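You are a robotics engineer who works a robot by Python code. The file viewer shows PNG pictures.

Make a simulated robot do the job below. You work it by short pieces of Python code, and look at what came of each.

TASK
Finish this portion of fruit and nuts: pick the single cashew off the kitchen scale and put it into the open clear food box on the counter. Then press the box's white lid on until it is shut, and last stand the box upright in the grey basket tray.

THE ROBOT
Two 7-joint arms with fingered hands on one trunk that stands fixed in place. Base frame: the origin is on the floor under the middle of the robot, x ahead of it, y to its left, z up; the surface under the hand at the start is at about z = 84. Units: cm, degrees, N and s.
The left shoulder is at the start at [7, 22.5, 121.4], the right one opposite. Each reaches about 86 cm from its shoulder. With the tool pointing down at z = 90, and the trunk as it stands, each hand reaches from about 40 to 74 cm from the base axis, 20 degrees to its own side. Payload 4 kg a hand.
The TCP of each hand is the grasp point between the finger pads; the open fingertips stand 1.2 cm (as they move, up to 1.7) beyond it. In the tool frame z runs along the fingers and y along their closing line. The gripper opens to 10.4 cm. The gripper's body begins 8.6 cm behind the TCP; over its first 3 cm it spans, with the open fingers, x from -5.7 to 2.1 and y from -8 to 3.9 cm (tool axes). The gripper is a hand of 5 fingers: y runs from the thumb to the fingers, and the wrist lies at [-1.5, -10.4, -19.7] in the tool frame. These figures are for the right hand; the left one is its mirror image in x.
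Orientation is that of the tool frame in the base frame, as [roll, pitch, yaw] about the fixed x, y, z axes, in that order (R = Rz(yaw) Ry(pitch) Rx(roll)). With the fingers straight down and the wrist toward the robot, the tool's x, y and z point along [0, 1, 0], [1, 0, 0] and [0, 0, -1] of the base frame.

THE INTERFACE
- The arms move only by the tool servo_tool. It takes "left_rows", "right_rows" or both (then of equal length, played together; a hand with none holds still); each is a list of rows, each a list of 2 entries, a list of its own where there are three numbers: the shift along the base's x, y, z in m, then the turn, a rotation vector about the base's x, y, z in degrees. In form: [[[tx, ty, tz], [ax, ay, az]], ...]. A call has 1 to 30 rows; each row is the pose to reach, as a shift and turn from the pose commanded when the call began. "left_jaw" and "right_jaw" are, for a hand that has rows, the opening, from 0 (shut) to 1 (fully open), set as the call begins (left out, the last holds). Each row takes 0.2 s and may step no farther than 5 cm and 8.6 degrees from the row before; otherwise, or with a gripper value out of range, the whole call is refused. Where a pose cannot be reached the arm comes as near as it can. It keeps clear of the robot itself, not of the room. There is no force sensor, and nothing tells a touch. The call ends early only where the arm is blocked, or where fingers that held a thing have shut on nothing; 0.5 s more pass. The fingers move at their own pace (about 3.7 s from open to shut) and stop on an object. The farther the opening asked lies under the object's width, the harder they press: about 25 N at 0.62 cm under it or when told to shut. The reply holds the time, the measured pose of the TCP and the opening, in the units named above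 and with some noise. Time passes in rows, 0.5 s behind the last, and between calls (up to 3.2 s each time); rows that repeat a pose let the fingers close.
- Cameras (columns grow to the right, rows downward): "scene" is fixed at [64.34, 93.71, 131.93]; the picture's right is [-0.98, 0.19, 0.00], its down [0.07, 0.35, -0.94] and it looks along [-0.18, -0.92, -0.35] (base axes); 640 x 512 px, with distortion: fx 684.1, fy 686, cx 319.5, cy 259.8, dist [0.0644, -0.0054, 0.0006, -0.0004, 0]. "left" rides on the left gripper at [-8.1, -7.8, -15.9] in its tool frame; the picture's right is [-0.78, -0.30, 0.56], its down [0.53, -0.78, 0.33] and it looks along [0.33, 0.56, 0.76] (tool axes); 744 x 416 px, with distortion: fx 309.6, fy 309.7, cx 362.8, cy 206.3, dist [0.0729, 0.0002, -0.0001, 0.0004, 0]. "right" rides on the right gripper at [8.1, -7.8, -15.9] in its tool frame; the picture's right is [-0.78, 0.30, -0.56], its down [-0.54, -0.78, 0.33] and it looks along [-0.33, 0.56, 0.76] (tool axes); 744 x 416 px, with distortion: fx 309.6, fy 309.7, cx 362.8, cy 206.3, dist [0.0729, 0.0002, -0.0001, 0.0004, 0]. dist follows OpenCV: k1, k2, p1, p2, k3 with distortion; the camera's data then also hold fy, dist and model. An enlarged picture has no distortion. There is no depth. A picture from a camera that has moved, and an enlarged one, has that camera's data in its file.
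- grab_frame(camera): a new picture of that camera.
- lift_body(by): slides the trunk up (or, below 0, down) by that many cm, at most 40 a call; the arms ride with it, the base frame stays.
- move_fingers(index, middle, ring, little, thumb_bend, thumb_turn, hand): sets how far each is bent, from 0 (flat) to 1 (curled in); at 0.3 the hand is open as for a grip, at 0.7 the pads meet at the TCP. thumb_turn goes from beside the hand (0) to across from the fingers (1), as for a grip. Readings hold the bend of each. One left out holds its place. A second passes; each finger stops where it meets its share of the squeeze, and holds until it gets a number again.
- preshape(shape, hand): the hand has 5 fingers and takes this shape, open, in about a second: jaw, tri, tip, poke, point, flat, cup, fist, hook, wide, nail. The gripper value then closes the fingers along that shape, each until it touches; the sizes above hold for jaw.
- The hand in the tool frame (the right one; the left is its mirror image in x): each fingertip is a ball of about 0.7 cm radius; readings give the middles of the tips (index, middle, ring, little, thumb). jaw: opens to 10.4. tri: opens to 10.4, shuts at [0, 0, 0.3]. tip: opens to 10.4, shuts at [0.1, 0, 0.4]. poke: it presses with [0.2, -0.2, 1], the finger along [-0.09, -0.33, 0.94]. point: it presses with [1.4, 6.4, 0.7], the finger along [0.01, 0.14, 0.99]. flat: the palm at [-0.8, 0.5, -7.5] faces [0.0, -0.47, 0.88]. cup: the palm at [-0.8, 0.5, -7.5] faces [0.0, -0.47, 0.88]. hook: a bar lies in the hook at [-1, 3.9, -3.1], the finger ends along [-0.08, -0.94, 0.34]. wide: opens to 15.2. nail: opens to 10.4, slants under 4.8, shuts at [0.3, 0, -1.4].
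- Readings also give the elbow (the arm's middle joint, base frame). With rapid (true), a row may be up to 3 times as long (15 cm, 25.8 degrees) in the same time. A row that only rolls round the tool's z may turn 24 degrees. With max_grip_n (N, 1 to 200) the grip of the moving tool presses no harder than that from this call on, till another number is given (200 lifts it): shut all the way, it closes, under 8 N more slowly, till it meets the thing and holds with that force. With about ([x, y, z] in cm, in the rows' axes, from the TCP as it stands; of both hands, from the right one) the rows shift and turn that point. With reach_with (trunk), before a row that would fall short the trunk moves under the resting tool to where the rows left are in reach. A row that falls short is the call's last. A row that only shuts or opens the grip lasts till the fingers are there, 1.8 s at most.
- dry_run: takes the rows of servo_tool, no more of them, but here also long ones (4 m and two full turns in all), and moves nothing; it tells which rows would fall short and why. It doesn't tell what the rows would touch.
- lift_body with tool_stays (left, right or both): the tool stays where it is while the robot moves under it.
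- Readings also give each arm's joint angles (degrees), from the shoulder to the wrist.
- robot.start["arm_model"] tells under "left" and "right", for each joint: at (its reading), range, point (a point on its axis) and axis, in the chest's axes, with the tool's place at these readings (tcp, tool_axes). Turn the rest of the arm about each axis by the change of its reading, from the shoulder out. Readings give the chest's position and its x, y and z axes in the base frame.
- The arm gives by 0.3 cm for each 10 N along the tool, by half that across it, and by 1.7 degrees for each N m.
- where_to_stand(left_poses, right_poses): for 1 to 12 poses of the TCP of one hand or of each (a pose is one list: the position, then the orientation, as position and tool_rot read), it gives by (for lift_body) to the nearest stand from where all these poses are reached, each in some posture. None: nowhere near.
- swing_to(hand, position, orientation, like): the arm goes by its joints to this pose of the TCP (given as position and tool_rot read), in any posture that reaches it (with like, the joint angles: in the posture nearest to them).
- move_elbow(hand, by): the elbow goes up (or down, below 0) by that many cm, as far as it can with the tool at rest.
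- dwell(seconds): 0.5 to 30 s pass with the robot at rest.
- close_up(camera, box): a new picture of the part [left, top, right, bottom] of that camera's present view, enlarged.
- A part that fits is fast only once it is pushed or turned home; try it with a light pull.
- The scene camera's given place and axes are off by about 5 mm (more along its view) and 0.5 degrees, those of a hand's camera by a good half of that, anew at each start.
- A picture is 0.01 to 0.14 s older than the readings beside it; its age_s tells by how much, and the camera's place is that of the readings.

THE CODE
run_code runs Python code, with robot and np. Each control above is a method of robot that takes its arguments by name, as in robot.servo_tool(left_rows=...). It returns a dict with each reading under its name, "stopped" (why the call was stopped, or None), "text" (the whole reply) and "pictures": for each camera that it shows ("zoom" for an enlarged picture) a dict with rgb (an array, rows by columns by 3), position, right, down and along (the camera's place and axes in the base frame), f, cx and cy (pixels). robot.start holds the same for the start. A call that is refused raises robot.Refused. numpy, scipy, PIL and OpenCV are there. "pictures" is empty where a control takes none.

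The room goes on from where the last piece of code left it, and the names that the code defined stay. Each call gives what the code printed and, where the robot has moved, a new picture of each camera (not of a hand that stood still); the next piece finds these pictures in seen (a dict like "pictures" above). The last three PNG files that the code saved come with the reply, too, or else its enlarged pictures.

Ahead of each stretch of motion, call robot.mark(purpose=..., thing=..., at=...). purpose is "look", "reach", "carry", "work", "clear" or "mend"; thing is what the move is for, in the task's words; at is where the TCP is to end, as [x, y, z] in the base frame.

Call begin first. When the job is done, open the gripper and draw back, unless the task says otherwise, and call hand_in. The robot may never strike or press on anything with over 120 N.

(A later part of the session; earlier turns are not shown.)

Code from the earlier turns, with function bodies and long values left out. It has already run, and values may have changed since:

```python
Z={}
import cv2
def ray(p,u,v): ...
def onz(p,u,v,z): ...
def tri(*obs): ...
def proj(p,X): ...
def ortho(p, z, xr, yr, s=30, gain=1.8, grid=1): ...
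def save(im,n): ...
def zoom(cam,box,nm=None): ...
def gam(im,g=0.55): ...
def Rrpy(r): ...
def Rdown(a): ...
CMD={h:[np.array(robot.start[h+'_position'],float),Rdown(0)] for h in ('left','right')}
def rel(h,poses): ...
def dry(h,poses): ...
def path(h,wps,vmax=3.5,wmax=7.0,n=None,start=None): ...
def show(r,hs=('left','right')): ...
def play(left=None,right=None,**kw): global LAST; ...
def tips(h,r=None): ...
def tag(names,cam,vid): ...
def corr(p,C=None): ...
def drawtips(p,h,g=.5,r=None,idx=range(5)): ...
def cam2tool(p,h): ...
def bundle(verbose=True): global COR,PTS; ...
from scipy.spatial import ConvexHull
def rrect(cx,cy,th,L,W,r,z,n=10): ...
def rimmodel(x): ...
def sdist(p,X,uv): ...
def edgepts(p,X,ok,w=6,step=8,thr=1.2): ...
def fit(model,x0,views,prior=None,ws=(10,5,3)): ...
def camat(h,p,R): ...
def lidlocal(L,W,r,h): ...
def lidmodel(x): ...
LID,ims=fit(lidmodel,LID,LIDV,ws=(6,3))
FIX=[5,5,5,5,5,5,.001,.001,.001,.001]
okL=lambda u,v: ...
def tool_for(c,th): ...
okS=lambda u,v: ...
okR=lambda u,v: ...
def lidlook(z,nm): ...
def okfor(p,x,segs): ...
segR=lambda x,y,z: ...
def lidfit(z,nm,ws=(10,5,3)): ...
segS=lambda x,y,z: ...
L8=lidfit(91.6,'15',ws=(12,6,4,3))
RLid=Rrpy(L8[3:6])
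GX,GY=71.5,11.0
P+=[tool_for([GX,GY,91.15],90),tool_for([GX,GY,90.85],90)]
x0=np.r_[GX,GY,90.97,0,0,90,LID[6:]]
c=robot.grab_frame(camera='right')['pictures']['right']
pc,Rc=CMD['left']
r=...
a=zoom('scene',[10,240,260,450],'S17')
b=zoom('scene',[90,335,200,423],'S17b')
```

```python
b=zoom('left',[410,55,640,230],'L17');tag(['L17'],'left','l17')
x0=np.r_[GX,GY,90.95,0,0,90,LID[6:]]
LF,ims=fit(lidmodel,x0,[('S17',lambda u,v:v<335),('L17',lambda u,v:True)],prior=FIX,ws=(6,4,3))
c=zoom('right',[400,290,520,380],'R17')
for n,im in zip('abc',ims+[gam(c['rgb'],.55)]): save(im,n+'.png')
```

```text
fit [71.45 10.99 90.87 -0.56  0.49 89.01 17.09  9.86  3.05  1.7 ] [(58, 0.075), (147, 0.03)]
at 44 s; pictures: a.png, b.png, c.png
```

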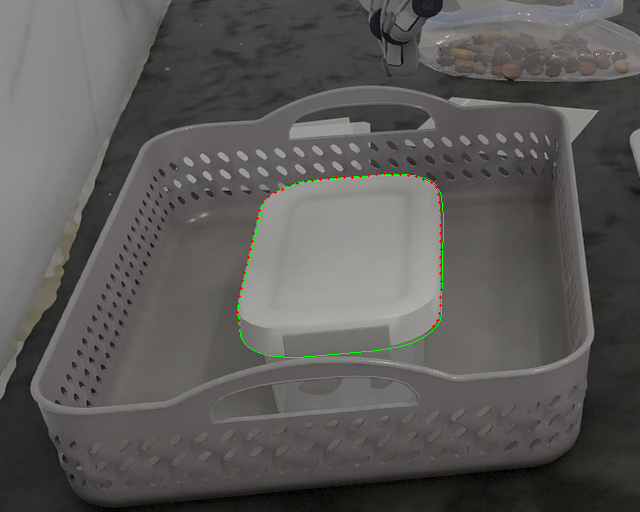

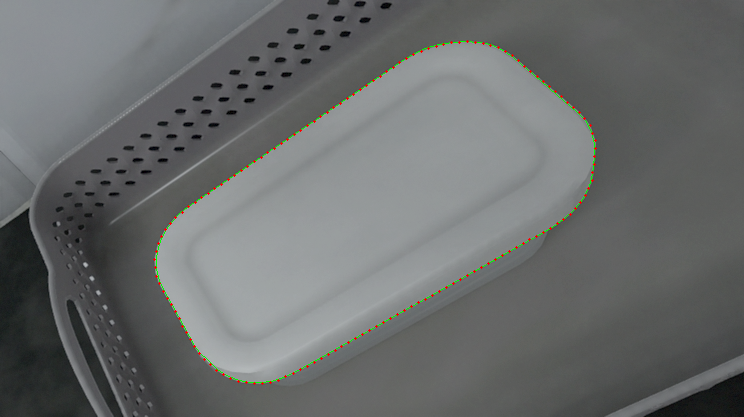

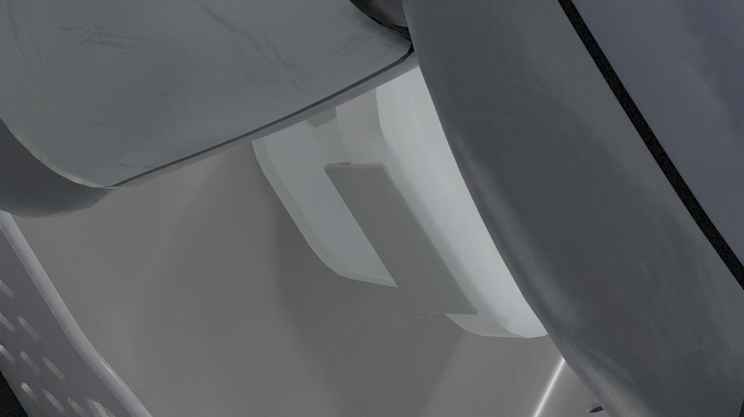

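Request:
hand_in()

```text
Handed in.
```

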